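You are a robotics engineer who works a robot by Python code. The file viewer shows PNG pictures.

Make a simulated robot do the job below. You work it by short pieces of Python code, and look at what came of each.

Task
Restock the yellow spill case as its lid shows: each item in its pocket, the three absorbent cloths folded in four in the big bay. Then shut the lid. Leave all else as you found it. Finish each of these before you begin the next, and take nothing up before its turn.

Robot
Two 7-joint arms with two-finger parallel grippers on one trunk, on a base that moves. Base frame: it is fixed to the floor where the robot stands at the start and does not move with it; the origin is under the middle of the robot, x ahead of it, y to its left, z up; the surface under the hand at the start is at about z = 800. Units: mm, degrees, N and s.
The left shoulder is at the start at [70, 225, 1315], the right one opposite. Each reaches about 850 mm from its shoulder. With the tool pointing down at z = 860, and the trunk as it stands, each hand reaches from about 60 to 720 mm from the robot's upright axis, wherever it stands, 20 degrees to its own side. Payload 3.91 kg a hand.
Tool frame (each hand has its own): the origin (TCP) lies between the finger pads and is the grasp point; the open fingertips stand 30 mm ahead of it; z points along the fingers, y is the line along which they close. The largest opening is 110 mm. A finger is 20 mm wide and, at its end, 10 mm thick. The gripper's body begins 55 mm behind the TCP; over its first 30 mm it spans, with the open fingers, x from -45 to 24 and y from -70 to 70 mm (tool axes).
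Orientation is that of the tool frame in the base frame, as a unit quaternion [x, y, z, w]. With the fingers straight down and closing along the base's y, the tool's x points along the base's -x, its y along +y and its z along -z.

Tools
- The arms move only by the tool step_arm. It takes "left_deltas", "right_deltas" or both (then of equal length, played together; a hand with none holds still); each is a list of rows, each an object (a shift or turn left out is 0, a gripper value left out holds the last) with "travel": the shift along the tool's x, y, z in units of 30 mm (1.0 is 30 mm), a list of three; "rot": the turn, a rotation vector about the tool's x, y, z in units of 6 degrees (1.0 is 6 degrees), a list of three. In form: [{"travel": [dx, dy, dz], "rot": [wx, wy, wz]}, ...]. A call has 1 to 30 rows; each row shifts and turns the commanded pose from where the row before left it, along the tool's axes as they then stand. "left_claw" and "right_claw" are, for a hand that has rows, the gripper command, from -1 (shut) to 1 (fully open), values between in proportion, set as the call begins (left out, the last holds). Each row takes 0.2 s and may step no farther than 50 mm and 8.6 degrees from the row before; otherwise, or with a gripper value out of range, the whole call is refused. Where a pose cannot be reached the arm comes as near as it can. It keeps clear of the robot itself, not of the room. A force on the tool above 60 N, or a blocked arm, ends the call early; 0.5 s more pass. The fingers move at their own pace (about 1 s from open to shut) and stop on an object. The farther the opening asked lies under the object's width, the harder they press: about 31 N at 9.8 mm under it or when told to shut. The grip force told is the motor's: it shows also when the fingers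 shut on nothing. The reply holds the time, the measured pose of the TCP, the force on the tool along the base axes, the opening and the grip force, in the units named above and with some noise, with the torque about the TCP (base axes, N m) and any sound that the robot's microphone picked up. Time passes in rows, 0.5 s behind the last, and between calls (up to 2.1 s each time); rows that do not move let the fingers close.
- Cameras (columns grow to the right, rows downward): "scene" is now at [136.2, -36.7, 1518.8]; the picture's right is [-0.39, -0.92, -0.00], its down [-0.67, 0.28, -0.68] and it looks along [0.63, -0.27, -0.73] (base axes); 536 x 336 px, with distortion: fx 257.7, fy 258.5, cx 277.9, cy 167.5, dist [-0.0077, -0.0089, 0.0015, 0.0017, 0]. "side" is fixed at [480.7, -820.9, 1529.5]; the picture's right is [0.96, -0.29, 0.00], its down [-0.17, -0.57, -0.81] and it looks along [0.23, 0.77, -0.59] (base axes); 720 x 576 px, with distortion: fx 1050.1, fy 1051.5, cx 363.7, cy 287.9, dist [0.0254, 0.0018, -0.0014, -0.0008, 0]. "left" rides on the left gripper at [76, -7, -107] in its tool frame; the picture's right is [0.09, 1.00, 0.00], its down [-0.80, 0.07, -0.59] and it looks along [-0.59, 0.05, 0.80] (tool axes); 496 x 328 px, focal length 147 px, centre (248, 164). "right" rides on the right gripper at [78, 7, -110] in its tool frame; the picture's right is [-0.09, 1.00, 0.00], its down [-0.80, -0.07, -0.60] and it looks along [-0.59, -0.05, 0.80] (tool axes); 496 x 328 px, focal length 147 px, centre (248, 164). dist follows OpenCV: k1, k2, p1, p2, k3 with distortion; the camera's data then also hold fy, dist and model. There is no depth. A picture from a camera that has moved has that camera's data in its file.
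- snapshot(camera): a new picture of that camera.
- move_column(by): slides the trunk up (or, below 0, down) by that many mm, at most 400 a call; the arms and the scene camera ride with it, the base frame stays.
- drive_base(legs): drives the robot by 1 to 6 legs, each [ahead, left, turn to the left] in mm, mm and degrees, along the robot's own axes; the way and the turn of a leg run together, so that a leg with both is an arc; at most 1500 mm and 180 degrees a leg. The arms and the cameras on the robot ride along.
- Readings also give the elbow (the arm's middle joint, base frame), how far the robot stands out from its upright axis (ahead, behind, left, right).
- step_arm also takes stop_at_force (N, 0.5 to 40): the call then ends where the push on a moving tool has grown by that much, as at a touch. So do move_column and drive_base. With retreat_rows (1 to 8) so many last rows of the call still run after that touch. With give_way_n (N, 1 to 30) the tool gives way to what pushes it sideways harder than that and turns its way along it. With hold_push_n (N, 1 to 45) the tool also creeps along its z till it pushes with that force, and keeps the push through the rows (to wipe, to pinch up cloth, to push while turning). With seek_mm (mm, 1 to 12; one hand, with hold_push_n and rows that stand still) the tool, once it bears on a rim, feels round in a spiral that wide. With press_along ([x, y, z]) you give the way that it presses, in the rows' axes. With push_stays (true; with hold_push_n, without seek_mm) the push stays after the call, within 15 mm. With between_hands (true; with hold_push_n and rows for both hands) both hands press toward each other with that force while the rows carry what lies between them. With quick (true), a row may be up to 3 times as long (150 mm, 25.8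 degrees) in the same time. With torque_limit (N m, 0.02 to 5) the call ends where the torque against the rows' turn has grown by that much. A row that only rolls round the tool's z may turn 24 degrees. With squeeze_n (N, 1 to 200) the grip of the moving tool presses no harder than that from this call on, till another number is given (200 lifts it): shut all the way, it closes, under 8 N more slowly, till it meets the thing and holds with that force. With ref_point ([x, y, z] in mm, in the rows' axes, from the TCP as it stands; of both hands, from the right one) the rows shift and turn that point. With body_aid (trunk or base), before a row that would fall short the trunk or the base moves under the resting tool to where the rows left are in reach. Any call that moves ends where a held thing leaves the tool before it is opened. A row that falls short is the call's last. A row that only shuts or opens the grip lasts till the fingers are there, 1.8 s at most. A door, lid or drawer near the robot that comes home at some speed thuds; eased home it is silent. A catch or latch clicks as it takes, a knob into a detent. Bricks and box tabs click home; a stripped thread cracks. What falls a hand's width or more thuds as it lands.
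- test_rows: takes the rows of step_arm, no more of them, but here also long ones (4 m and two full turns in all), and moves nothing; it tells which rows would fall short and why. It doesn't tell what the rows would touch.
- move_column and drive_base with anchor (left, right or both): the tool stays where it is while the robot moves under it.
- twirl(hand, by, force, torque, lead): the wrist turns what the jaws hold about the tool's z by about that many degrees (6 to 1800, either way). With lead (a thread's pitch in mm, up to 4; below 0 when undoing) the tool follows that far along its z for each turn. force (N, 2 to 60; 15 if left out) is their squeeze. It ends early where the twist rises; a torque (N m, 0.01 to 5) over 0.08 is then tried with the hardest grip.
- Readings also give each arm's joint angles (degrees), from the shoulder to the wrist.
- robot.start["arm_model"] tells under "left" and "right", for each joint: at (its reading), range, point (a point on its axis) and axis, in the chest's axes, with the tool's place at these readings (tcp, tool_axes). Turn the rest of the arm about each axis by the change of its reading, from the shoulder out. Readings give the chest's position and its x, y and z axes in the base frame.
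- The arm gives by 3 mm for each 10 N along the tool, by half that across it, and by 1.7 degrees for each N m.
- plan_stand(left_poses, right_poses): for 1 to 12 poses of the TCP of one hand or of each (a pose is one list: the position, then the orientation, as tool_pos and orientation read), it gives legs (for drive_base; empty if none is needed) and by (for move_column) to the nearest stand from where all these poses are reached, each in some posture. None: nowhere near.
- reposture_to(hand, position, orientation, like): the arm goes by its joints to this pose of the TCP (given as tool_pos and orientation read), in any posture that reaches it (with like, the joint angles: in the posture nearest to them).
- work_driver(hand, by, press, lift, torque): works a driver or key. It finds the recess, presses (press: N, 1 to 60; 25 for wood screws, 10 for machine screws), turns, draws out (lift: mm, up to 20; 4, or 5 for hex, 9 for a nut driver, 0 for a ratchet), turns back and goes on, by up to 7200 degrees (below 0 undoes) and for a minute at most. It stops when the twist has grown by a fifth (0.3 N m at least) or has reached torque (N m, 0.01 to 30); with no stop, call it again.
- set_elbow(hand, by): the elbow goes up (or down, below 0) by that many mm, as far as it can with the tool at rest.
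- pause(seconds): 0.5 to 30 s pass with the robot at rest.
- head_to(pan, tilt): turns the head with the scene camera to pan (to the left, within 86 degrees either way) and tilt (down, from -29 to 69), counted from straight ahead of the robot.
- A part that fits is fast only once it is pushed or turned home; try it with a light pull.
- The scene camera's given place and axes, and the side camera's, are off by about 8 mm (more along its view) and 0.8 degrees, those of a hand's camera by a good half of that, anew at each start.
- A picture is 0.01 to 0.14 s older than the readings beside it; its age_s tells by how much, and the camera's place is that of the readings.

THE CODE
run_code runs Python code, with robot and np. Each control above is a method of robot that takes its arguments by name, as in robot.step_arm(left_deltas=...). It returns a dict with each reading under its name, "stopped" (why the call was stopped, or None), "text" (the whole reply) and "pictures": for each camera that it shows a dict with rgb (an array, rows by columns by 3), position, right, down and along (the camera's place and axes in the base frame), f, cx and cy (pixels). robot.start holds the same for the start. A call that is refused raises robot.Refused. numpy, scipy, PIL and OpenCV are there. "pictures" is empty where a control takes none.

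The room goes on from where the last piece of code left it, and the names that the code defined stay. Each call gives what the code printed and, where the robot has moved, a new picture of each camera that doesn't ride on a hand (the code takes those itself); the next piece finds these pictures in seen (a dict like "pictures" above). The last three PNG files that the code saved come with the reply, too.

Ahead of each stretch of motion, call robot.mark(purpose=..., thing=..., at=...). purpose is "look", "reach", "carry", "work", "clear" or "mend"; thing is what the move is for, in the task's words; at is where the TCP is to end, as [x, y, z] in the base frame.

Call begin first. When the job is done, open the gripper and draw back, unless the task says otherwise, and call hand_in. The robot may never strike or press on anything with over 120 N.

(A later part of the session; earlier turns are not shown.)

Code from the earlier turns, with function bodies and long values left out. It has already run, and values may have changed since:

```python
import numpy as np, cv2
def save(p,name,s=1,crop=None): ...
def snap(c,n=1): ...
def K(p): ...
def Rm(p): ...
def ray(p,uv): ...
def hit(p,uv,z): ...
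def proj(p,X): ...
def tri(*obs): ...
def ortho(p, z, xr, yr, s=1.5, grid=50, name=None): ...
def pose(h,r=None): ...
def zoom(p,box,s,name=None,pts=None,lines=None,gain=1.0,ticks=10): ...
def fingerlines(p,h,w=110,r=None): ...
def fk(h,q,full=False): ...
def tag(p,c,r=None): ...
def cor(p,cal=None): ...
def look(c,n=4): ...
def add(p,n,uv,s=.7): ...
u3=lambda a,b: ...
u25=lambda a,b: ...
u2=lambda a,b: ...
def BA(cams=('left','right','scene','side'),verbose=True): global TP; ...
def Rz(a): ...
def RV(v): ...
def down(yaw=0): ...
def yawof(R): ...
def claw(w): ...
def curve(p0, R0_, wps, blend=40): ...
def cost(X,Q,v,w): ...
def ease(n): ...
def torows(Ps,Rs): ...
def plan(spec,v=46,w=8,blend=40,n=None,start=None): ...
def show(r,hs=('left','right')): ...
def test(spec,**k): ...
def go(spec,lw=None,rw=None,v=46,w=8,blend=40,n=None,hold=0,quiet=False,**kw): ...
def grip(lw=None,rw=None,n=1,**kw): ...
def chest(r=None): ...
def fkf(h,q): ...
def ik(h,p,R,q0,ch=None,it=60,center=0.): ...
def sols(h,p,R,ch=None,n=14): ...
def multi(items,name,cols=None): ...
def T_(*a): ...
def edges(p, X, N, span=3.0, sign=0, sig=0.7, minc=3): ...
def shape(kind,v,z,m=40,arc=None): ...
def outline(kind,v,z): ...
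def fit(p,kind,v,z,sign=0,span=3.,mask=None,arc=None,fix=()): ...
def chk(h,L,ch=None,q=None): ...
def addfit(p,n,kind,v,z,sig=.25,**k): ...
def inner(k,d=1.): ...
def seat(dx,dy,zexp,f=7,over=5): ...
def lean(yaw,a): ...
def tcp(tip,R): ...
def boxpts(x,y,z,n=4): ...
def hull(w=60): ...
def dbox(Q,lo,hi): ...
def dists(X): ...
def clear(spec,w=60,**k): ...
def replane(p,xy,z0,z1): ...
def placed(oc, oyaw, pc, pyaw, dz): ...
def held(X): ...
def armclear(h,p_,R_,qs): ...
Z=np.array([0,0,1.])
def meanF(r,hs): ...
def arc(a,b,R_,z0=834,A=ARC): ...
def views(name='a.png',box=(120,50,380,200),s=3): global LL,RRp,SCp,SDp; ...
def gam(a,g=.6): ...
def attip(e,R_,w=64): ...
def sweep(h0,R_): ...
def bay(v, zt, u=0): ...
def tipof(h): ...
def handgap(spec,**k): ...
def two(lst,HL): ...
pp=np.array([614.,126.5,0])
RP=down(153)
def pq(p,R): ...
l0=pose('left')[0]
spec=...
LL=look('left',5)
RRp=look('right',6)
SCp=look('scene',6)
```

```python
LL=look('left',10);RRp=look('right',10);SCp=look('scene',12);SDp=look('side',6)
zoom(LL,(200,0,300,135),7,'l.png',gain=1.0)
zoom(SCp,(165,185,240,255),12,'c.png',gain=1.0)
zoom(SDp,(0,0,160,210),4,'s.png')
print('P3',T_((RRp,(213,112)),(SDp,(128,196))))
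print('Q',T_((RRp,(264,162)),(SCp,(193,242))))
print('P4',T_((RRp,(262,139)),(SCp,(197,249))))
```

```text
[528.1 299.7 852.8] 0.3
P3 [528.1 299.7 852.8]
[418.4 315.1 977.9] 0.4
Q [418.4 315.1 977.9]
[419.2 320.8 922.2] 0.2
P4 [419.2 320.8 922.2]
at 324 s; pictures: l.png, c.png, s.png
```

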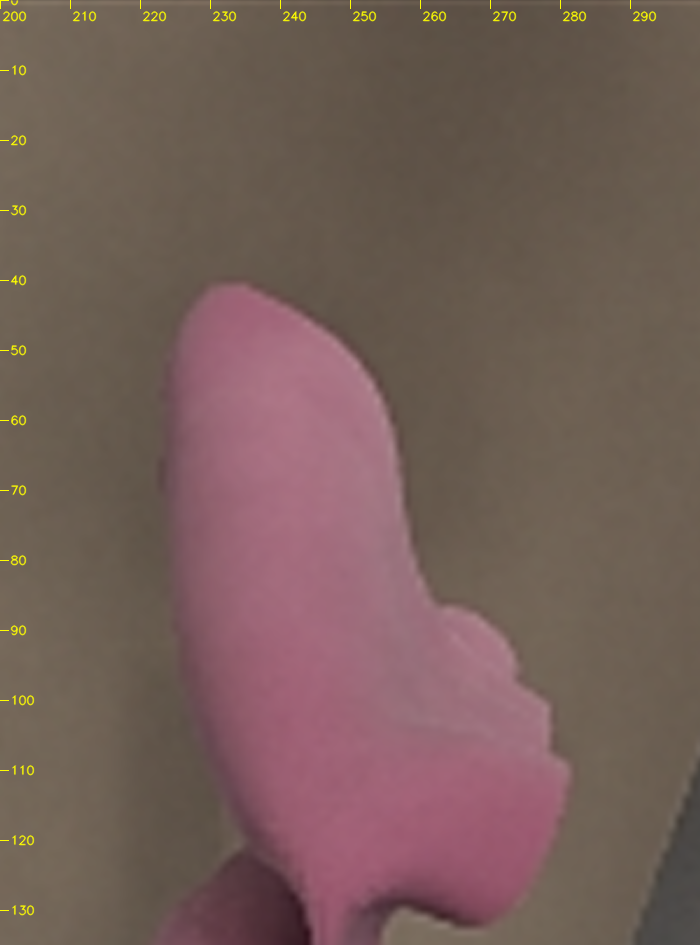

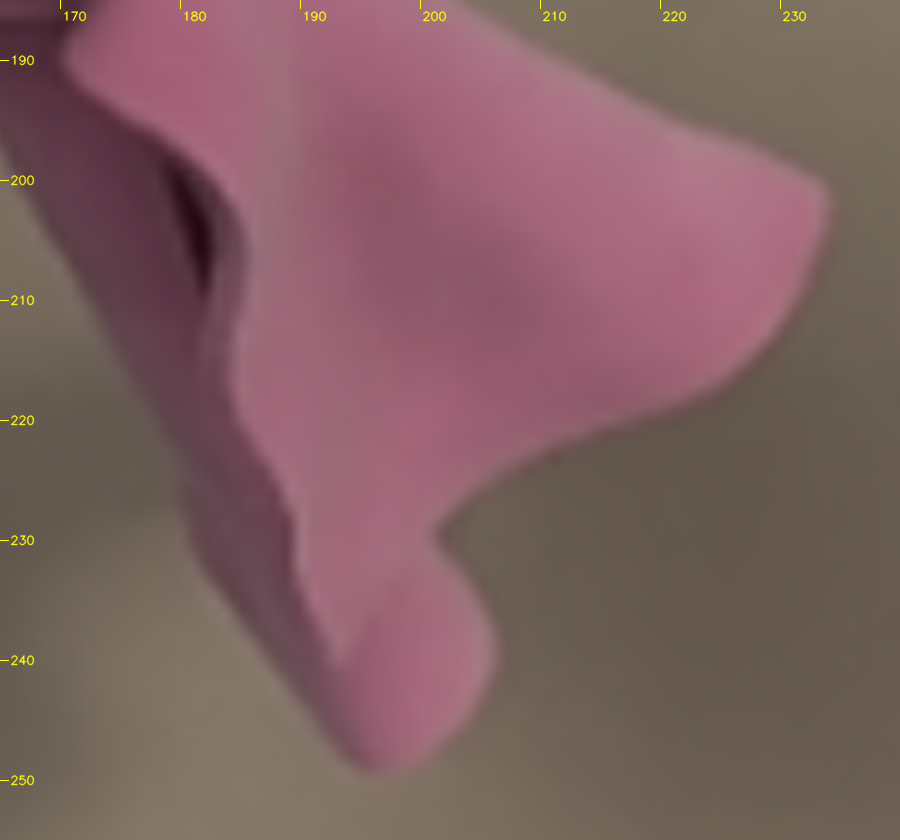

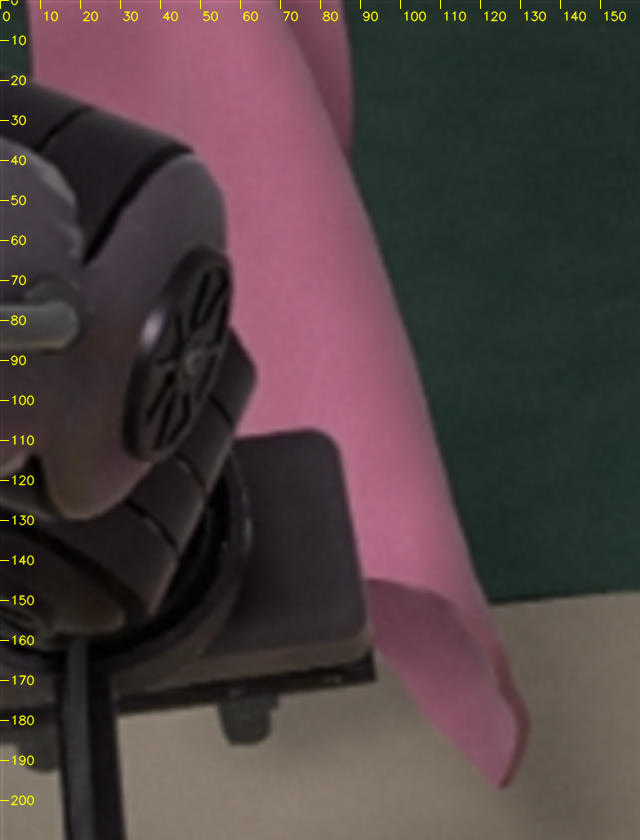

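```python
def curve3(pa,A,pb,B,zr=(820,1160)):
    B=np.array(B,float);Bs=np.concatenate([np.linspace(B[i],B[i+1],40) for i in range(len(B)-1)])
    out=[]
    for a in A:
        zs=np.arange(*zr,.5);X=np.array([hit(pa,a,z) for z in zs]);U=np.array(proj(pb,X)).reshape(-1,2)
        D=np.linalg.norm(U[:,None]-Bs[None],axis=2).min(1);i=D.argmin();out.append(X[i]);print(a,X[i].round(0),'res %.1f'%D[i],U[i].round(0))
    return np.array(out)
print('Q bottom');curve3(SCp,[(193.3,241),(197,234),(201,228.5),(207,223.5),(215,220.5),(224,217),(230,211),(233.5,202)],RRp,[(264,162),(253,160),(243,156),(234,152.5),(219,149.5),(212,148),(207,143),(204.5,133),(206,122),(213,112)])
print('Q side');curve3(SCp,[(190,233),(189.3,227),(184.5,218)],RRp,[(264,162),(263,172),(262,190),(262,215)])
print('P4 bottom');curve3(SCp,[(194,248),(197,249.3),(202,246.5),(206,240),(204.5,234),(201.5,230)],RRp,[(262,139),(256,136.5),(249,135),(240,134.8),(234,132),(228,127)])
print('P4 side');curve3(SCp,[(190,243),(185,237),(181,231),(180,222)],RRp,[(262,139),(260,150),(258.5,160),(258,185)])
print(proj(LL,np.array([[418.4,315.1,977.9],[419.2,320.8,922.2]])))
zoom(RRp,(200,105,280,195),11,'r.png',gain=1.0)
```

```text
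Q bottom
(193.3, 241) [420. 314. 978.] res 0.1 [264. 162.]
(197, 234) [435. 309. 975.] res 0.1 [257. 161.]
(201, 228.5) [448. 302. 972.] res 0.1 [251. 159.]
(207, 223.5) [460. 290. 968.] res 0.1 [245. 157.]
(215, 220.5) [465. 273. 968.] res 0.1 [241. 155.]
(224, 217) [471. 253. 968.] res 0.1 [237. 154.]
(230, 211) [486. 239. 965.] res 0.0 [228. 151.]
(233.5, 202) [511. 232. 959.] res 0.1 [213. 148.]
Q side
(190, 233) [ 425.  313. 1012.] res 0.1 [263. 177.]
(189.3, 227) [ 428.  308. 1034.] res 0.1 [262. 187.]
(184.5, 218) [ 431.  307. 1071.] res 0.1 [262. 205.]
P4 bottom
(194, 248) [425. 330. 916.] res 0.1 [259. 138.]
(197, 249.3) [419. 321. 922.] res 0.1 [262. 139.]
(202, 246.5) [424. 310. 923.] res 0.0 [260. 138.]
(206, 240) [440. 302. 918.] res 0.1 [253. 136.]
(204.5, 234) [457. 308. 913.] res 0.0 [245. 135.]
(201.5, 230) [469. 317. 908.] res 0.1 [240. 135.]
P4 side
(190, 243) [426. 330. 948.] res 0.1 [260. 151.]
(185, 237) [431. 334. 974.] res 0.1 [258. 162.]
(181, 231) [ 434.  334. 1003.] res 0.1 [258. 174.]
(180, 222) [ 442.  328. 1031.] res 2.4 [256. 186.]
[[278.6222055  100.37858447]
 [273.47966603  97.02363614]]
at 324 s; pictures: r.png
```

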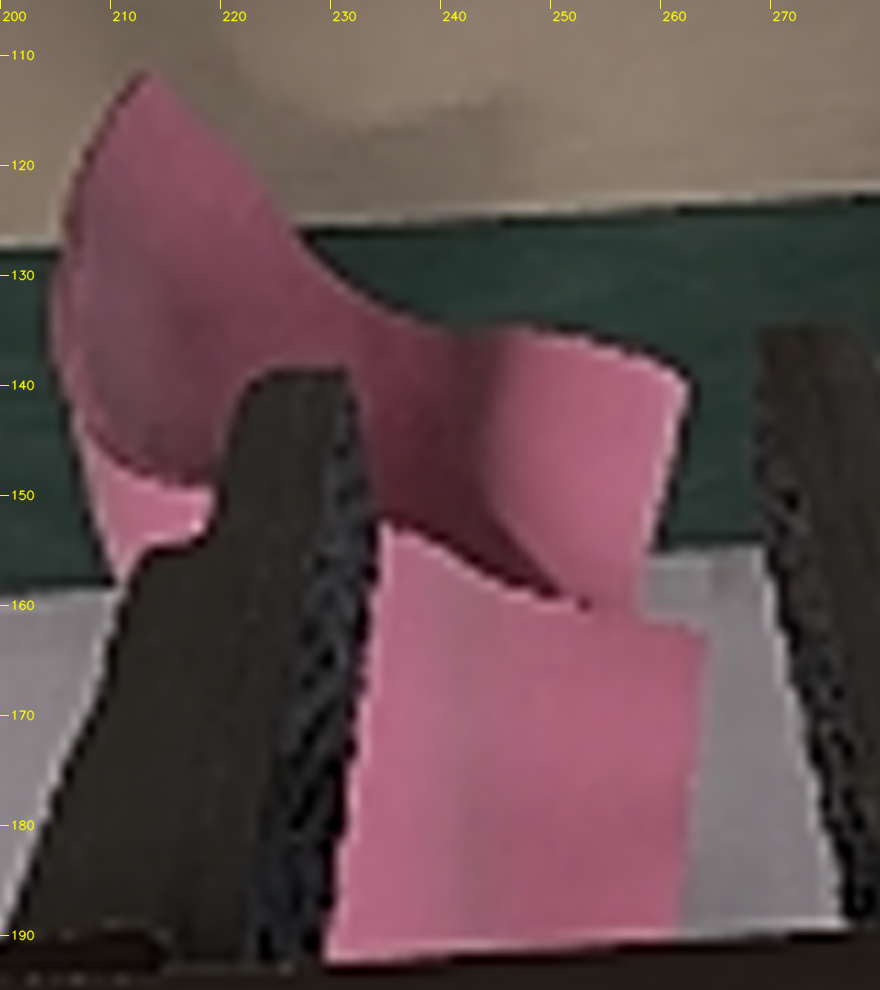

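```python
l0=pose('left')[0]
lt=np.array([455,340,l0[2]]);Qp=lt+Rz(100)@(np.array([419,315,978.])-l0);print(Qp)
RG=lean(78,-78);dG=RG[:,2];print(dG,RG[:,1])
nG=np.array([np.cos(np.radians(-12)),np.sin(np.radians(-12)),0])  # toward the cone's outer side
tipg=Qp+nG*9+Z*13+dG*22
pre=tipg-dG*62
spec={'left':[(lt,down(190))],'right':[(pre-dG*30,RG)]}
test(spec);clear(spec,w=26);handgap(spec)
test({'right':spec['right']+[(tipg-dG*30,RG)]})
```

```text
[483.4522888  282.87279753 978.        ]
[ 0.20336832  0.95677273 -0.20791169] [-0.9781476   0.20791169  0.        ]
14 rows: every row is in reach
left 14 rows; clearance {'lid': (346, 'cam', 1), 'case': (438, 'finger', 9), 'wall': (270, 'cam', 9), 'bottles': (588, 'cam', 2)}
right 14 rows; clearance {'lid': (118, 'wrist', 11), 'case': (91, 'cam', 11), 'wall': (294, 'body', 14), 'bottles': (217, 'cam', 0)}
gap between hands [211. 211. 212. 209. 200. 192. 185. 178. 171. 165. 160. 154. 150. 145.
 143.]
7 rows: every row is in reach
at 324 s; pictures: scene, side
```

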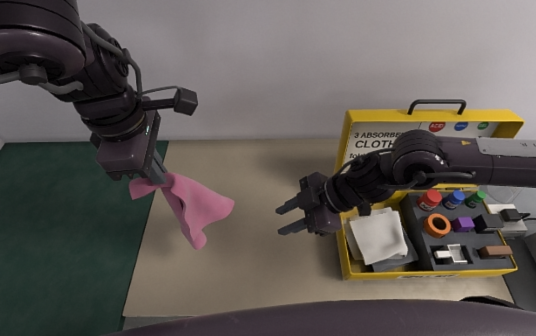

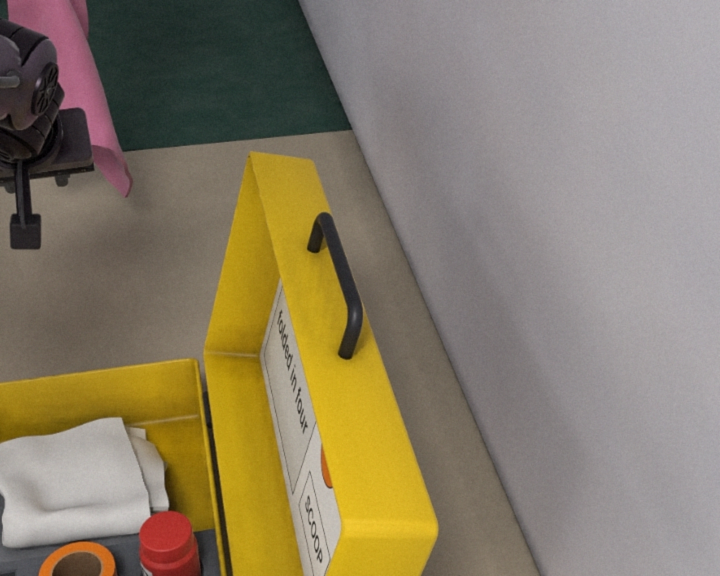

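```python
robot.mark(purpose='reach',thing='pink absorbent cloth',at=list(tipg-dG*30))
go(spec,rw=28,v=30,w=7,hold=2)
LL=look('left',5);RRp=look('right',6);SDp=look('side',4);SCp=look('scene',8)
print(proj(RRp,Qp),proj(SCp,Qp),proj(SDp,Qp))
zoom(RRp,(180,70,320,210),7,'r.png',gain=1.1)
zoom(SCp,(130,150,270,270),7,'c.png',gain=1.1)
zoom(SDp,(0,0,180,220),4,'s.png')
```

```text
left [ 456.2  341.1 1167. ] yaw -170.2 z [-0.002  0.004 -1.   ] F [-2.0, 0.2, -0.6] w 4.1 30.8 q [140.5, 45.9, -120.0, 132.9, -73.6, 30.2, 1.7]
right [ 478.   214.9 1005.9] yaw 78.0 z [ 0.203  0.957 -0.206] F [0.6, 0.5, 2.3] w 27.8 0.1 q [60.8, 50.1, -111.0, 115.3, 13.2, 9.0, 51.7]
 t 327.5 stopped None ["left joints allow a turn about the tool's z of: [180.0, -170.0]", "right joints allow a turn about the tool's z of: [130.0, -230.0]"] chest [106.8, 168.3, 1319.2]
[257.236315  118.0483297] [209.94368137 211.51351078] [ 74.1501898  112.28657571]
at 331 s; pictures: scene, side, r.png, c.png, s.png
```

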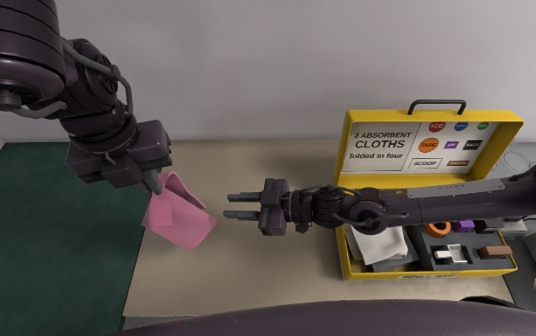

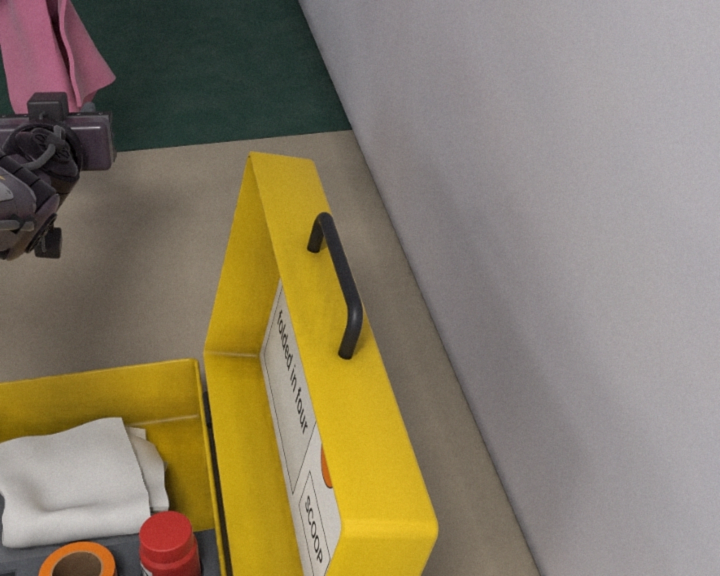

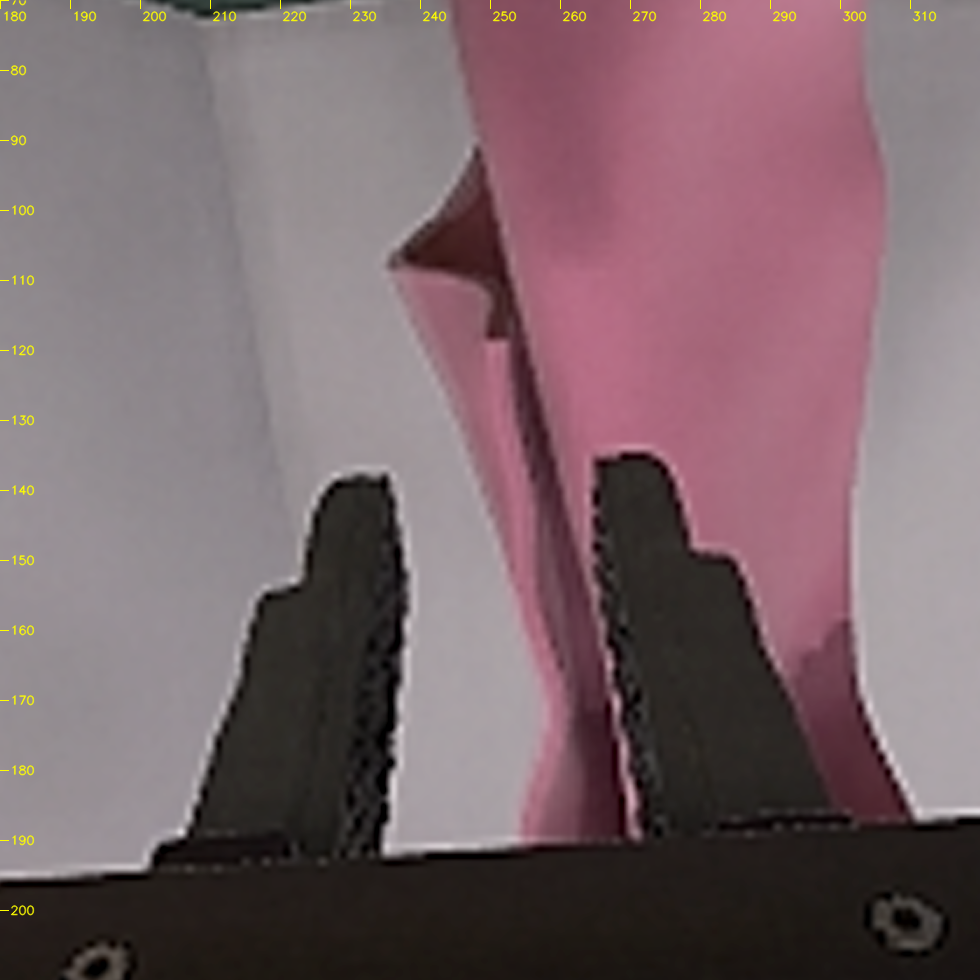

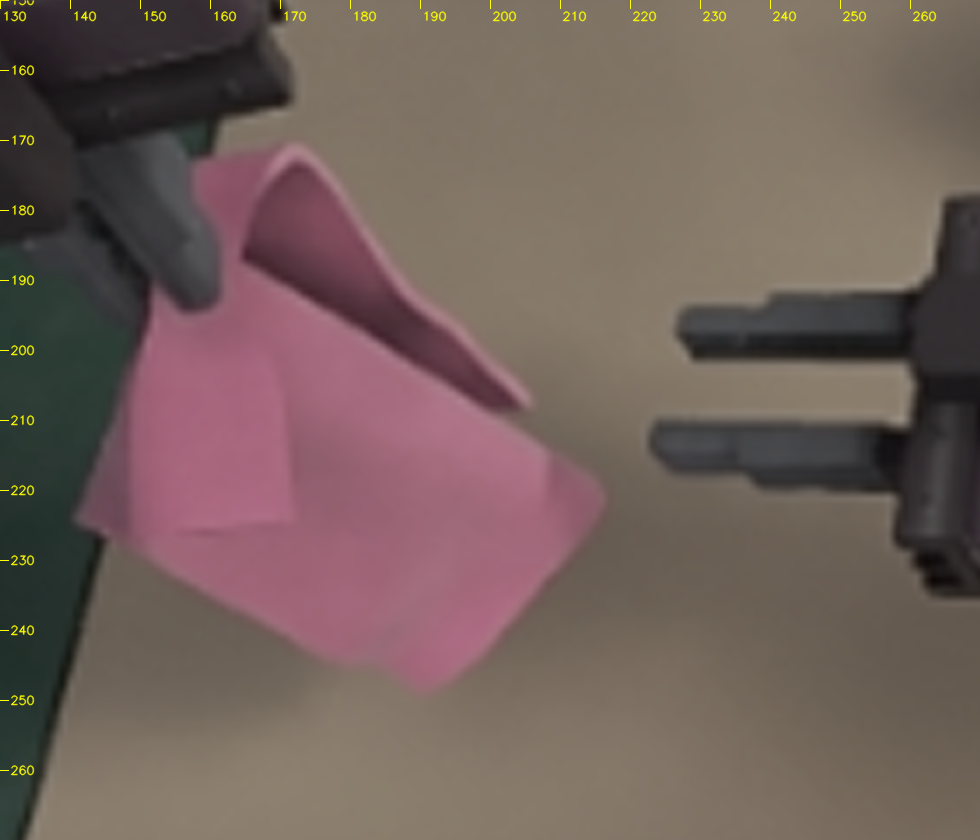

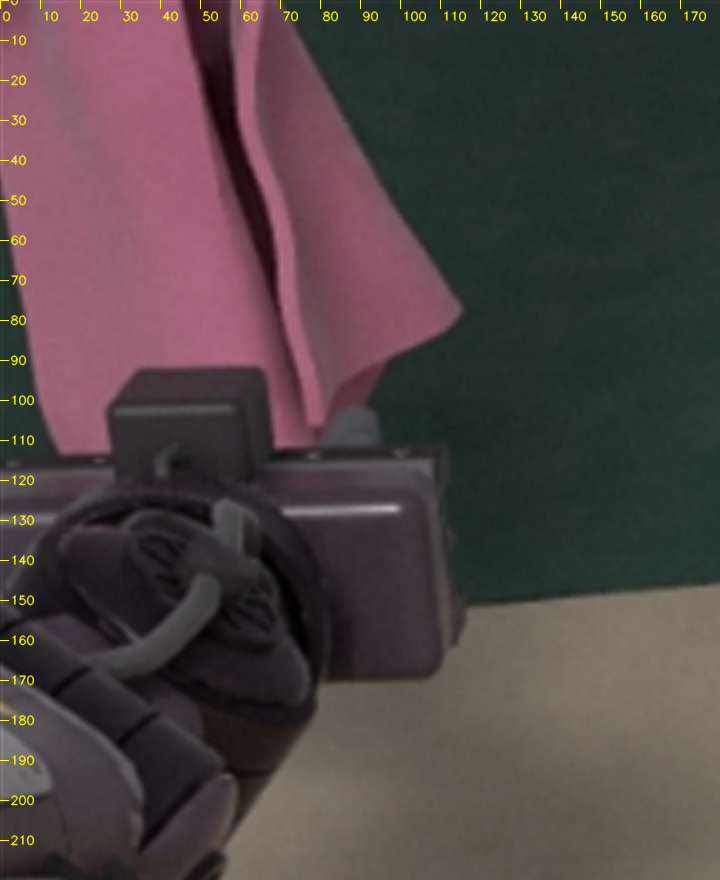

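```python
Q=T_((RRp,(251,118.5)),(SCp,(205.5,208)),(SDp,(79,106)))
print('Q edge');E=curve3(SCp,[(200,202.5),(194,196.5),(188,192),(183,184),(178,176)],SDp,[(79,106),(75,85),(72,65),(70,50),(62.5,32),(61.5,15),(62.5,0),(63,-30)])
print('fold');Fo=curve3(SCp,[(216,221),(208,214.5),(200,209),(190,202),(180,195.5)],SDp,[(88,160),(74,105),(68,78),(61,57),(53,32),(46,0),(40,-30)])
print(proj(RRp,E).round(0),proj(RRp,Fo).round(0))
p0,R0=pose('right')
print('tool frame Q',(Q-p0)@R0);print(((E-p0)@R0).round(0));print(((Fo-p0)@R0).round(0))
zoom(RRp,(190,0,340,200),5,'r.png',gain=1.1)
zoom(LL,(170,20,330,190),5,'l.png',gain=1.0)
```

```text
[491.7 292.5 979.8] 1.8
Q edge
(200, 202.5) [ 490.  297. 1014.] res 0.0 [74. 76.]
(194, 196.5) [ 491.  302. 1041.] res 0.2 [70. 51.]
(188, 192) [ 487.  307. 1068.] res 0.2 [62. 26.]
(183, 184) [ 491.  309. 1092.] res 0.2 [62.  3.]
(178, 176) [ 495.  312. 1114.] res 0.0 [ 63. -19.]
fold
(216, 221) [486. 281. 916.] res 3.4 [ 85. 162.]
(208, 214.5) [486. 292. 958.] res 0.3 [ 79. 125.]
(200, 209) [484. 301. 994.] res 0.1 [71. 92.]
(190, 202) [ 479.  309. 1041.] res 0.2 [59. 49.]
(180, 195.5) [ 476.  318. 1077.] res 0.2 [49. 15.]
[[256. 143.]
 [258. 159.]
 [261. 174.]
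 [260. 185.]
 [259. 195.]] [[250.  55.]
 [255.  99.]
 [260. 128.]
 [266. 158.]
 [269. 175.]]
tool frame Q [ 9.2987242   2.70012324 82.44333243]
[[ -25.    6.   79.]
 [ -53.    6.   79.]
 [ -80.   11.   77.]
 [-104.    7.   75.]
 [-127.    3.   74.]]
[[ 75.   6.  84.]
 [ 32.   8.  85.]
 [ -6.  12.  86.]
 [-53.  19.  83.]
 [-90.  24.  84.]]
at 331 s; pictures: r.png, l.png
```

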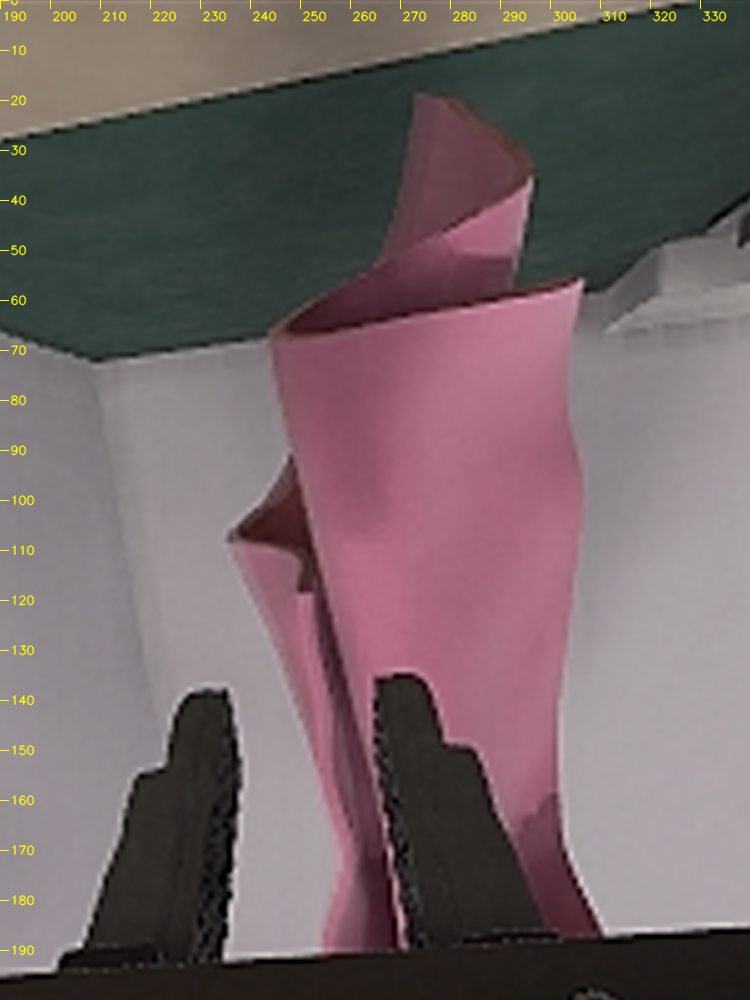

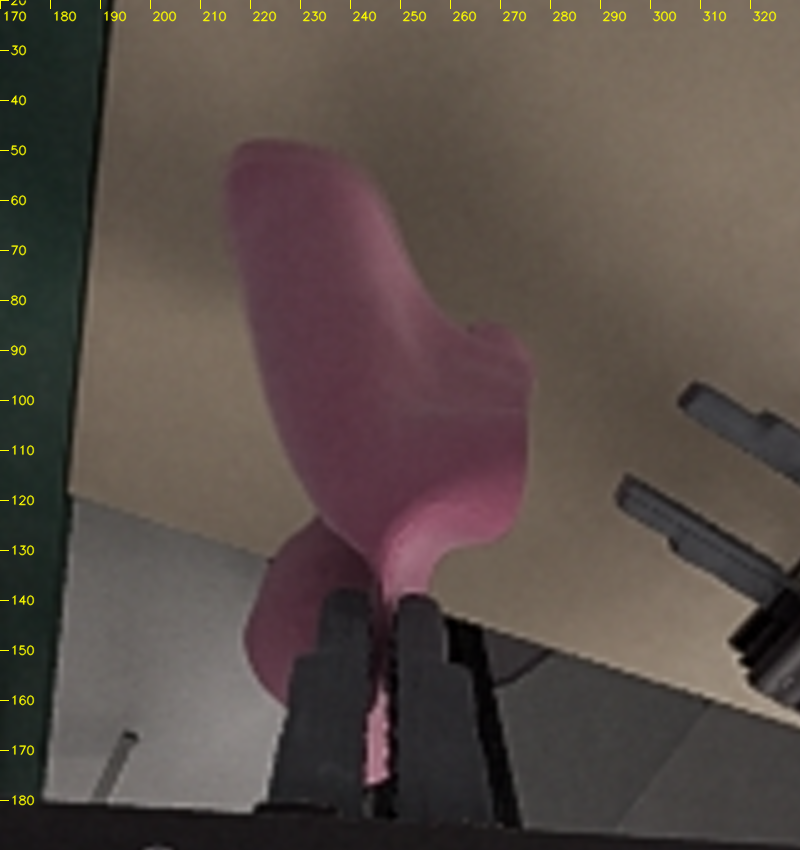

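```python
P4=T_((RRp,(305.5,56.5)),(SCp,(191,249)))
print('bottom');Bm=curve3(SCp,[(194,247),(198,244),(203,237),(209,229.5),(216,221)],RRp,[(305.5,56.5),(290,60),(270,63.5),(250,67),(244.5,68)])
print('side');Sd=curve3(SCp,[(187,246.5),(183,244.5),(178,244.5),(170,240),(160,234)],RRp,[(305.5,56.5),(303,70),(303.5,85),(306,96),(304,120),(301.5,145),(302,165),(310,188)])
print(proj(LL,P4))
```

```text
[425.4 337.8 914.2] 1.3
bottom
(194, 247) [427. 330. 916.] res 0.5 [306.  56.]
(198, 244) [433. 321. 918.] res 0.3 [302.  57.]
(203, 237) [447. 310. 920.] res 0.2 [289.  60.]
(209, 229.5) [463. 296. 923.] res 0.2 [274.  63.]
(216, 221) [482. 279. 926.] res 0.3 [255.  66.]
side
(187, 246.5) [428. 344. 923.] res 0.1 [304.  65.]
(183, 244.5) [427. 348. 942.] res 0.1 [303.  81.]
(178, 244.5) [423. 354. 956.] res 0.0 [305.  92.]
(170, 240) [421. 359. 992.] res 0.0 [304. 118.]
(160, 234) [ 422.  365. 1029.] res 0.1 [302. 139.]
[245.54088506 112.12987709]
at 331 s; pictures: none, as the robot has not moved
```

```python
l0=pose('left')[0]
lt=l0+np.array([8,-10,30]);Pp=lt+Rz(117)@(np.array([425,336,914.])-l0);print(Pp)
RG=lean(72,-80);dG=RG[:,2]
tipg=Pp+Z*14+dG*22
pre=tipg-dG*64
spec={'left':[(lt,down(306.8))],'right':[(pre-dG*30,RG)]}
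test(spec);clear(spec,w=36);handgap(spec)
robot.mark(purpose='reach',thing='pink absorbent cloth',at=list(tipg-dG*30))
go(spec,rw=36,v=30,w=7,hold=2)
LL=look('left',5);RRp=look('right',6);SDp=look('side',4);SCp=look('scene',8)
print(proj(RRp,Pp),proj(SCp,Pp),proj(SDp,Pp))
zoom(RRp,(180,40,320,200),6,'r.png',gain=1.1)
zoom(SCp,(130,150,270,270),7,'c.png',gain=1.1)
zoom(SDp,(0,0,180,220),4,'s.png')
```

```text
[482.90863687 305.61594799 944.        ]
16 rows: every row is in reach
left 16 rows; clearance {'lid': (368, 'body', 6), 'case': (436, 'finger', 0), 'wall': (275, 'cam', 1), 'bottles': (598, 'body', 3)}
right 16 rows; clearance {'lid': (119, 'wrist', 0), 'case': (86, 'wrist', 16), 'wall': (294, 'body', 0), 'bottles': (241, 'wrist', 0)}
gap between hands [143. 144. 147. 150. 154. 158. 162. 167. 171. 176. 177. 176. 176. 177.
 178. 179. 180.]
left [ 464.1  330.7 1197.1] yaw -53.3 z [-0.002  0.001 -1.   ] F [-2.8, -0.7, -1.1] w 4.1 30.6 q [145.5, 42.5, -120.3, 129.6, -72.9, 36.2, 118.4]
right [460.9 237.8 970.7] yaw 72.1 z [ 0.304  0.936 -0.176] F [1.8, 0.3, -0.4] w 35.7 0.0 q [51.3, 44.1, -111.3, 111.7, 22.7, 3.7, 45.5]
 t 334.9 stopped None ["left joints allow a turn about the tool's z of: [290.0, -50.0]", "right joints allow a turn about the tool's z of: [140.0, -230.0]"] chest [106.8, 168.2, 1318.4]
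[249.82329215 117.6316886 ] [203.20452027 218.40318248] [ 76.91008236 130.3429102 ]
at 337 s; pictures: scene, side, r.png, c.png, s.png
```

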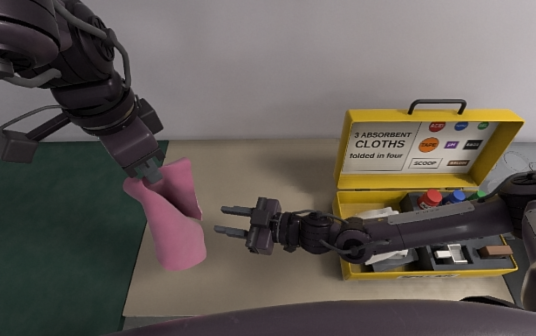

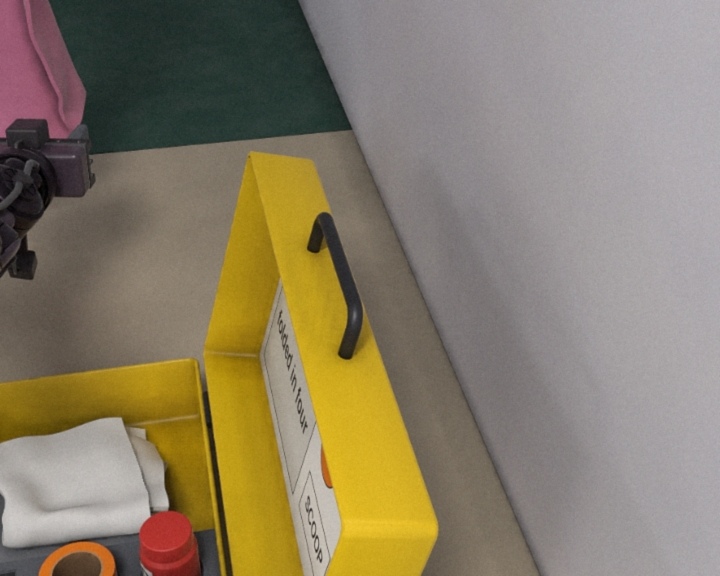

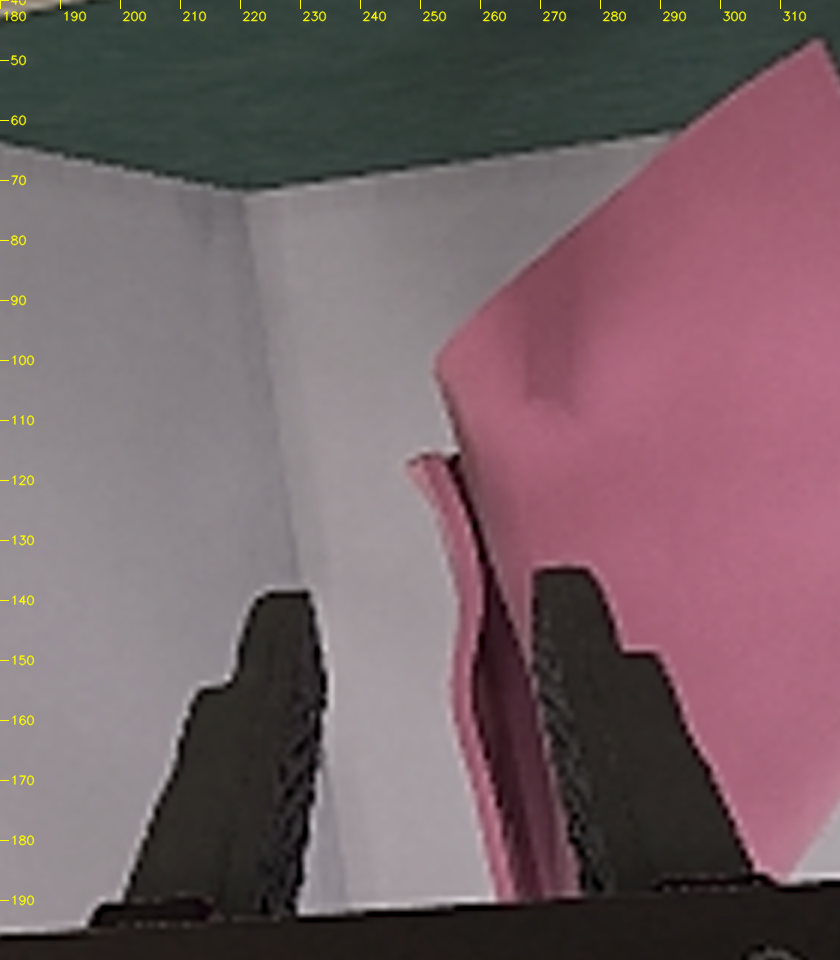

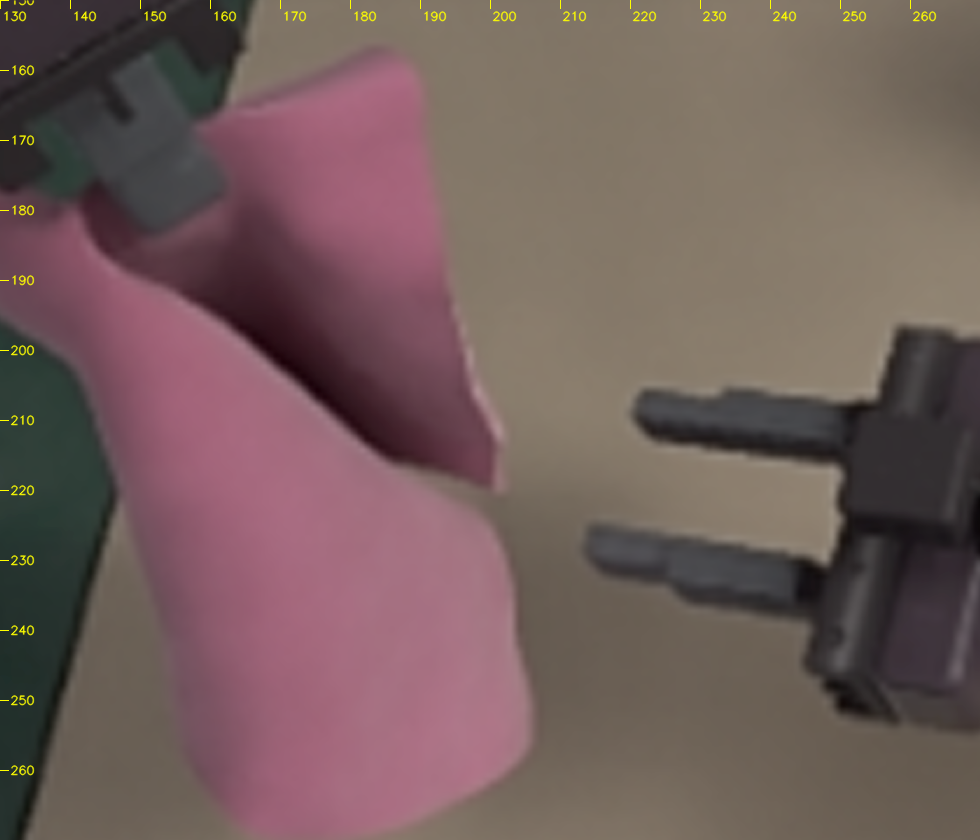

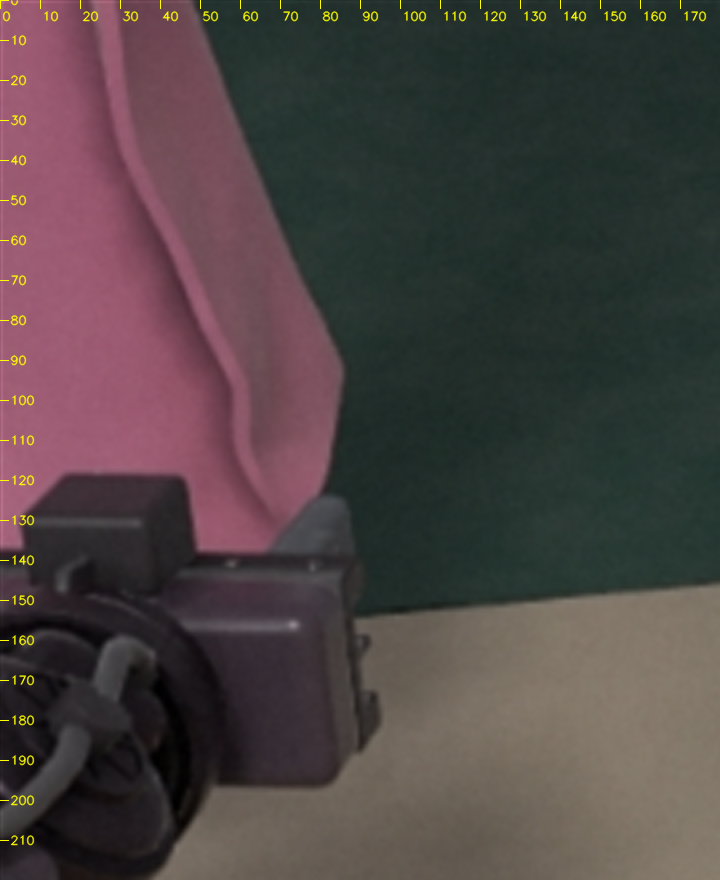

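```python
P4=T_((RRp,(249,117)),(SCp,(201,220)))
p0,R0=pose('right')
print('tool',((P4-p0)@R0).round(1))
print('side');S1=curve3(SCp,[(201.5,212),(198.5,206),(195,196),(192,183)],RRp,[(248.5,117),(254,125),(258,140),(257.5,156),(261,173),(264.5,190)])
print(((S1-p0)@R0).round(0))
print('other panel bottom');S2=curve3(SCp,[(185,216),(192,220),(198,224),(201.5,230),(203.5,242),(206,253)],RRp,[(258,116),(252,100),(262,90),(275,79),(292,63),(316,47),(325,62),(335,100)])
print(((S2-p0)@R0).round(0))
zoom(RRp,(220,20,400,200),5,'r.png',gain=1.0)
zoom(LL,(170,20,330,190),5,'l.png',gain=1.0)
```

```text
[482.7 310.  943. ] 2.0
tool [14.   1.6 79.1]
side
(201.5, 212) [ 471.  294. 1006.] res 0.1 [260. 167.]
(198.5, 206) [ 467.  291. 1042.] res 1.8 [263. 191.]
(195, 196) [ 483.  296. 1056.] res 11.8 [254. 195.]
(192, 183) [ 503.  298. 1074.] res 23.7 [244. 201.]
[[ -44.    8.   50.]
 [ -79.   10.   40.]
 [ -94.   -4.   46.]
 [-114.  -21.   51.]]
other panel bottom
(185, 216) [490. 346. 951.] res 4.1 [254. 117.]
(192, 220) [489. 337. 926.] res 0.5 [251. 100.]
(198, 224) [479. 323. 922.] res 0.1 [255.  97.]
(201.5, 230) [467. 316. 914.] res 0.1 [264.  89.]
(203.5, 242) [442. 313. 898.] res 0.2 [285.  69.]
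(206, 253) [419. 309. 886.] res 0.1 [311.  50.]
[[ -0.   6. 114.]
 [ 25.   4. 109.]
 [ 33.   9.  94.]
 [ 42.  19.  85.]
 [ 60.  41.  78.]
 [ 73.  62.  69.]]
at 337 s; pictures: r.png, l.png
```

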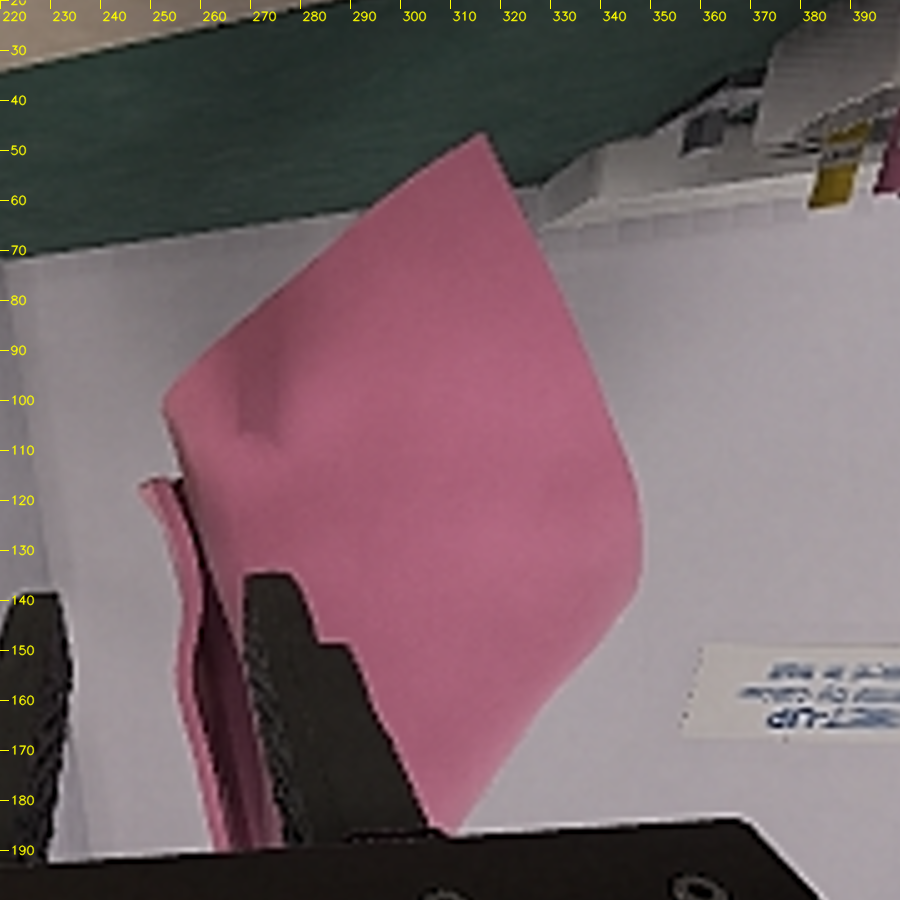

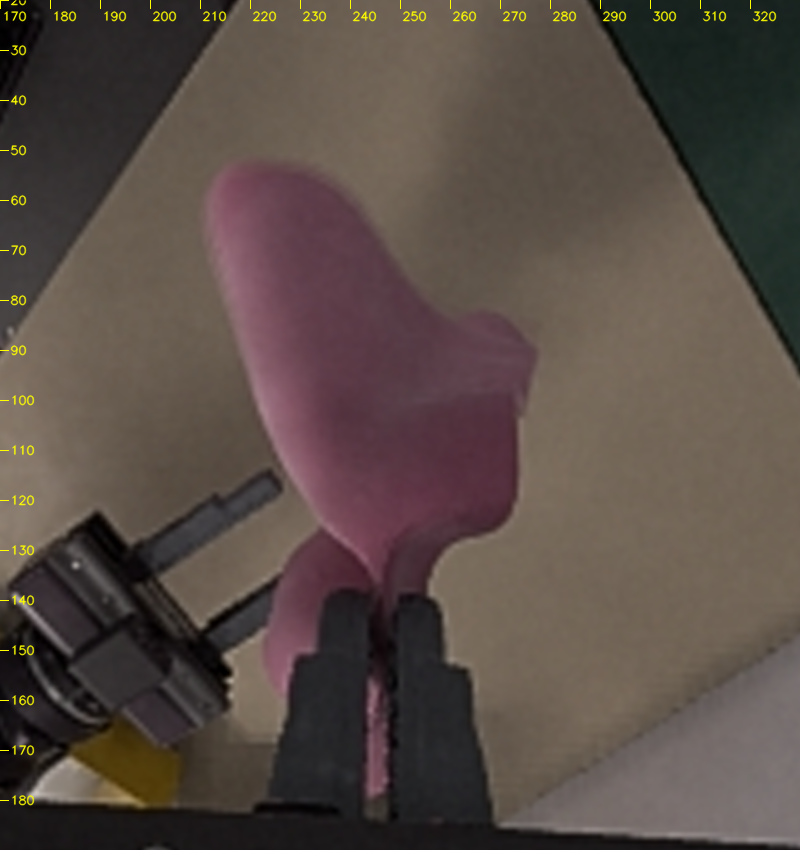

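```python
for t in [(14,1.6,79),(0,4,72),(0,7,72),(-15,7,65),(-15,10,65),(-44,8,50)]: print(t,np.round(proj(RRp,p0+R0@np.array(t,float)),1))
RG=lean(72,-85);dG=RG[:,2]
tipg=p0+R0@np.array([-4,0.5,90.])
print(tipg)
spec={'right':[(tipg-dG*60,RG),(tipg-dG*30,RG)]}
test(spec);clear(spec,w=28)
go(spec,rw=27,v=14,w=4,blend=15)
RRp=look('right',6);SCp=look('scene',8);LL=look('left',4)
zoom(RRp,(190,80,310,200),7,'r.png',gain=1.1)
zoom(SCp,(150,170,250,260),9,'c.png',gain=1.1)
```

```text
(14, 1.6, 79) [251.  116.2]
(0, 4, 72) [253.9 128.9]
(0, 7, 72) [256.3 128.6]
(-15, 7, 65) [257.2 141.8]
(-15, 10, 65) [259.5 141.6]
(-44, 8, 50) [259.8 166.7]
[487.99162654 322.89379069 958.8113265 ]
2 rows: every row is in reach
right 2 rows; clearance {'lid': (149, 'wrist', 1), 'case': (84, 'wrist', 1), 'wall': (307, 'body', 2), 'bottles': (259, 'wrist', 0)}
right [478.9 294.4 961.8] yaw 72.3 z [ 0.303  0.949 -0.086] F [1.5, -0.6, 0.3] w 26.7 0.1 q [47.6, 32.1, -108.5, 100.1, 26.4, 6.2, 47.4]
 t 338.6 stopped None ["right joints allow a turn about the tool's z of: [180.0, -240.0]"] chest [106.8, 168.7, 1319.4]
at 339 s; pictures: scene, side, r.png, c.png
```

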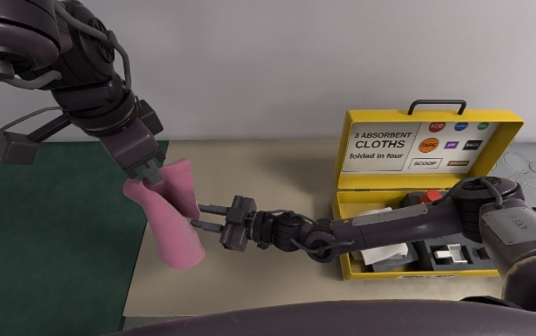

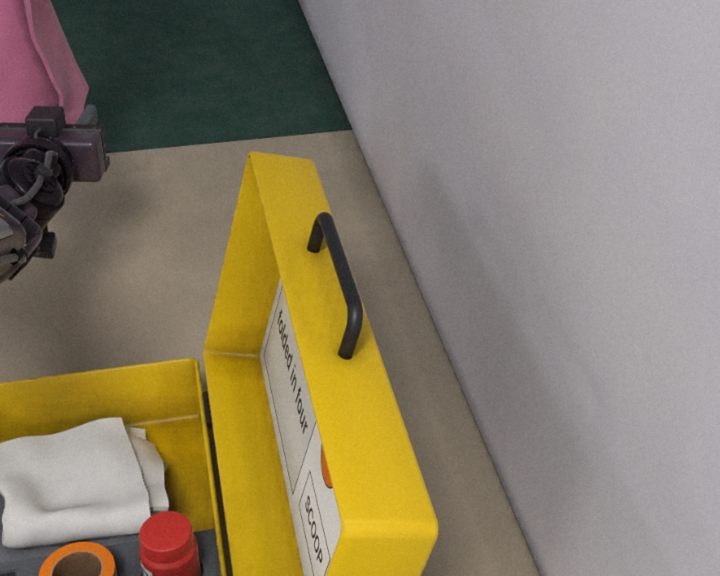

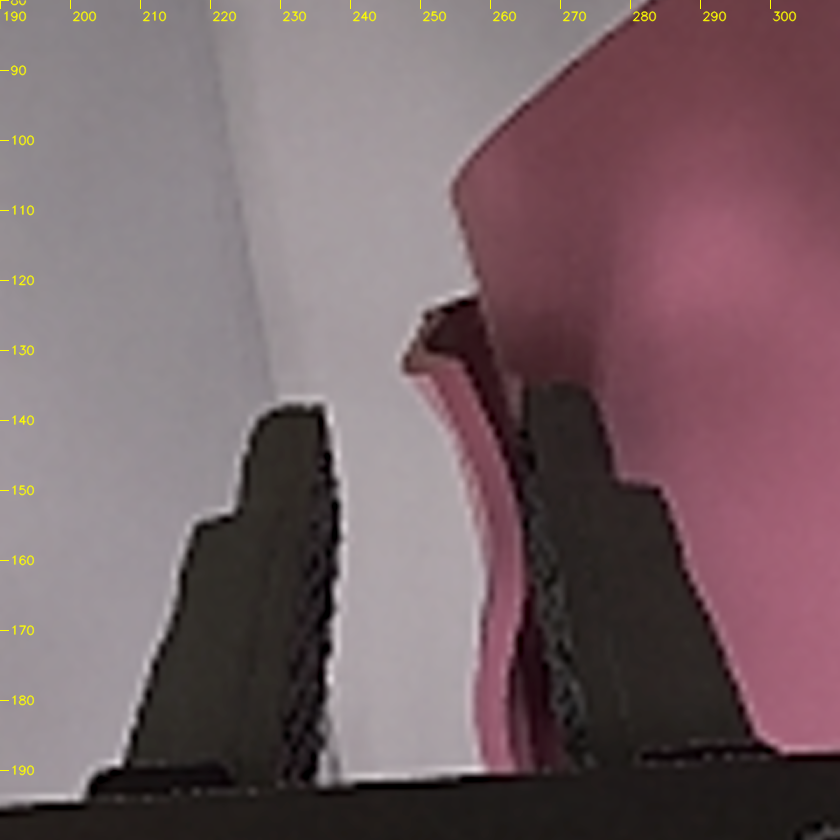

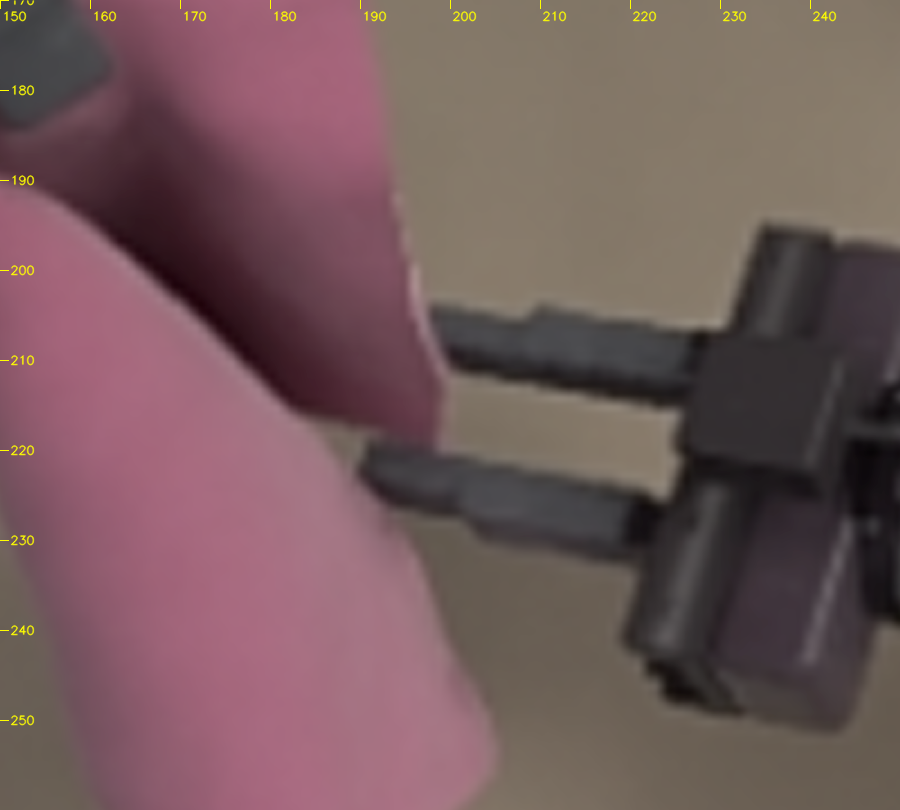

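```python
p0,R0=pose('right')
print(((T_((RRp,(249,132.5)),(SCp,(198.5,221)))-p0)@R0).round(1))
robot.mark(purpose='work',thing='pink absorbent cloth',at=list(p0+R0@np.array([0,0,5.])))
go({'right':[(p0+R0@np.array([0,0,5.]),R0)]},rw=0,n=2,hold=3,squeeze_n=30)
RRp=look('right',6);SCp=look('scene',8)
zoom(RRp,(190,80,310,200),7,'r.png',gain=1.1)
zoom(SCp,(150,170,250,260),9,'c.png',gain=1.1)
```

```text
[483.2 316.3 940.7] 3.9
[19.1  2.5 23.9]
right [480.1 298.2 961.5] yaw 72.2 z [ 0.305  0.949 -0.084] F [2.0, -1.5, 0.0] w 2.6 30.5 q [47.5, 31.3, -108.3, 99.5, 26.3, 6.1, 47.1]
 t 340.5 stopped None ["right joints allow a turn about the tool's z of: [180.0, -240.0]"] chest [106.7, 168.6, 1319.4]
at 341 s; pictures: scene, side, r.png, c.png
```

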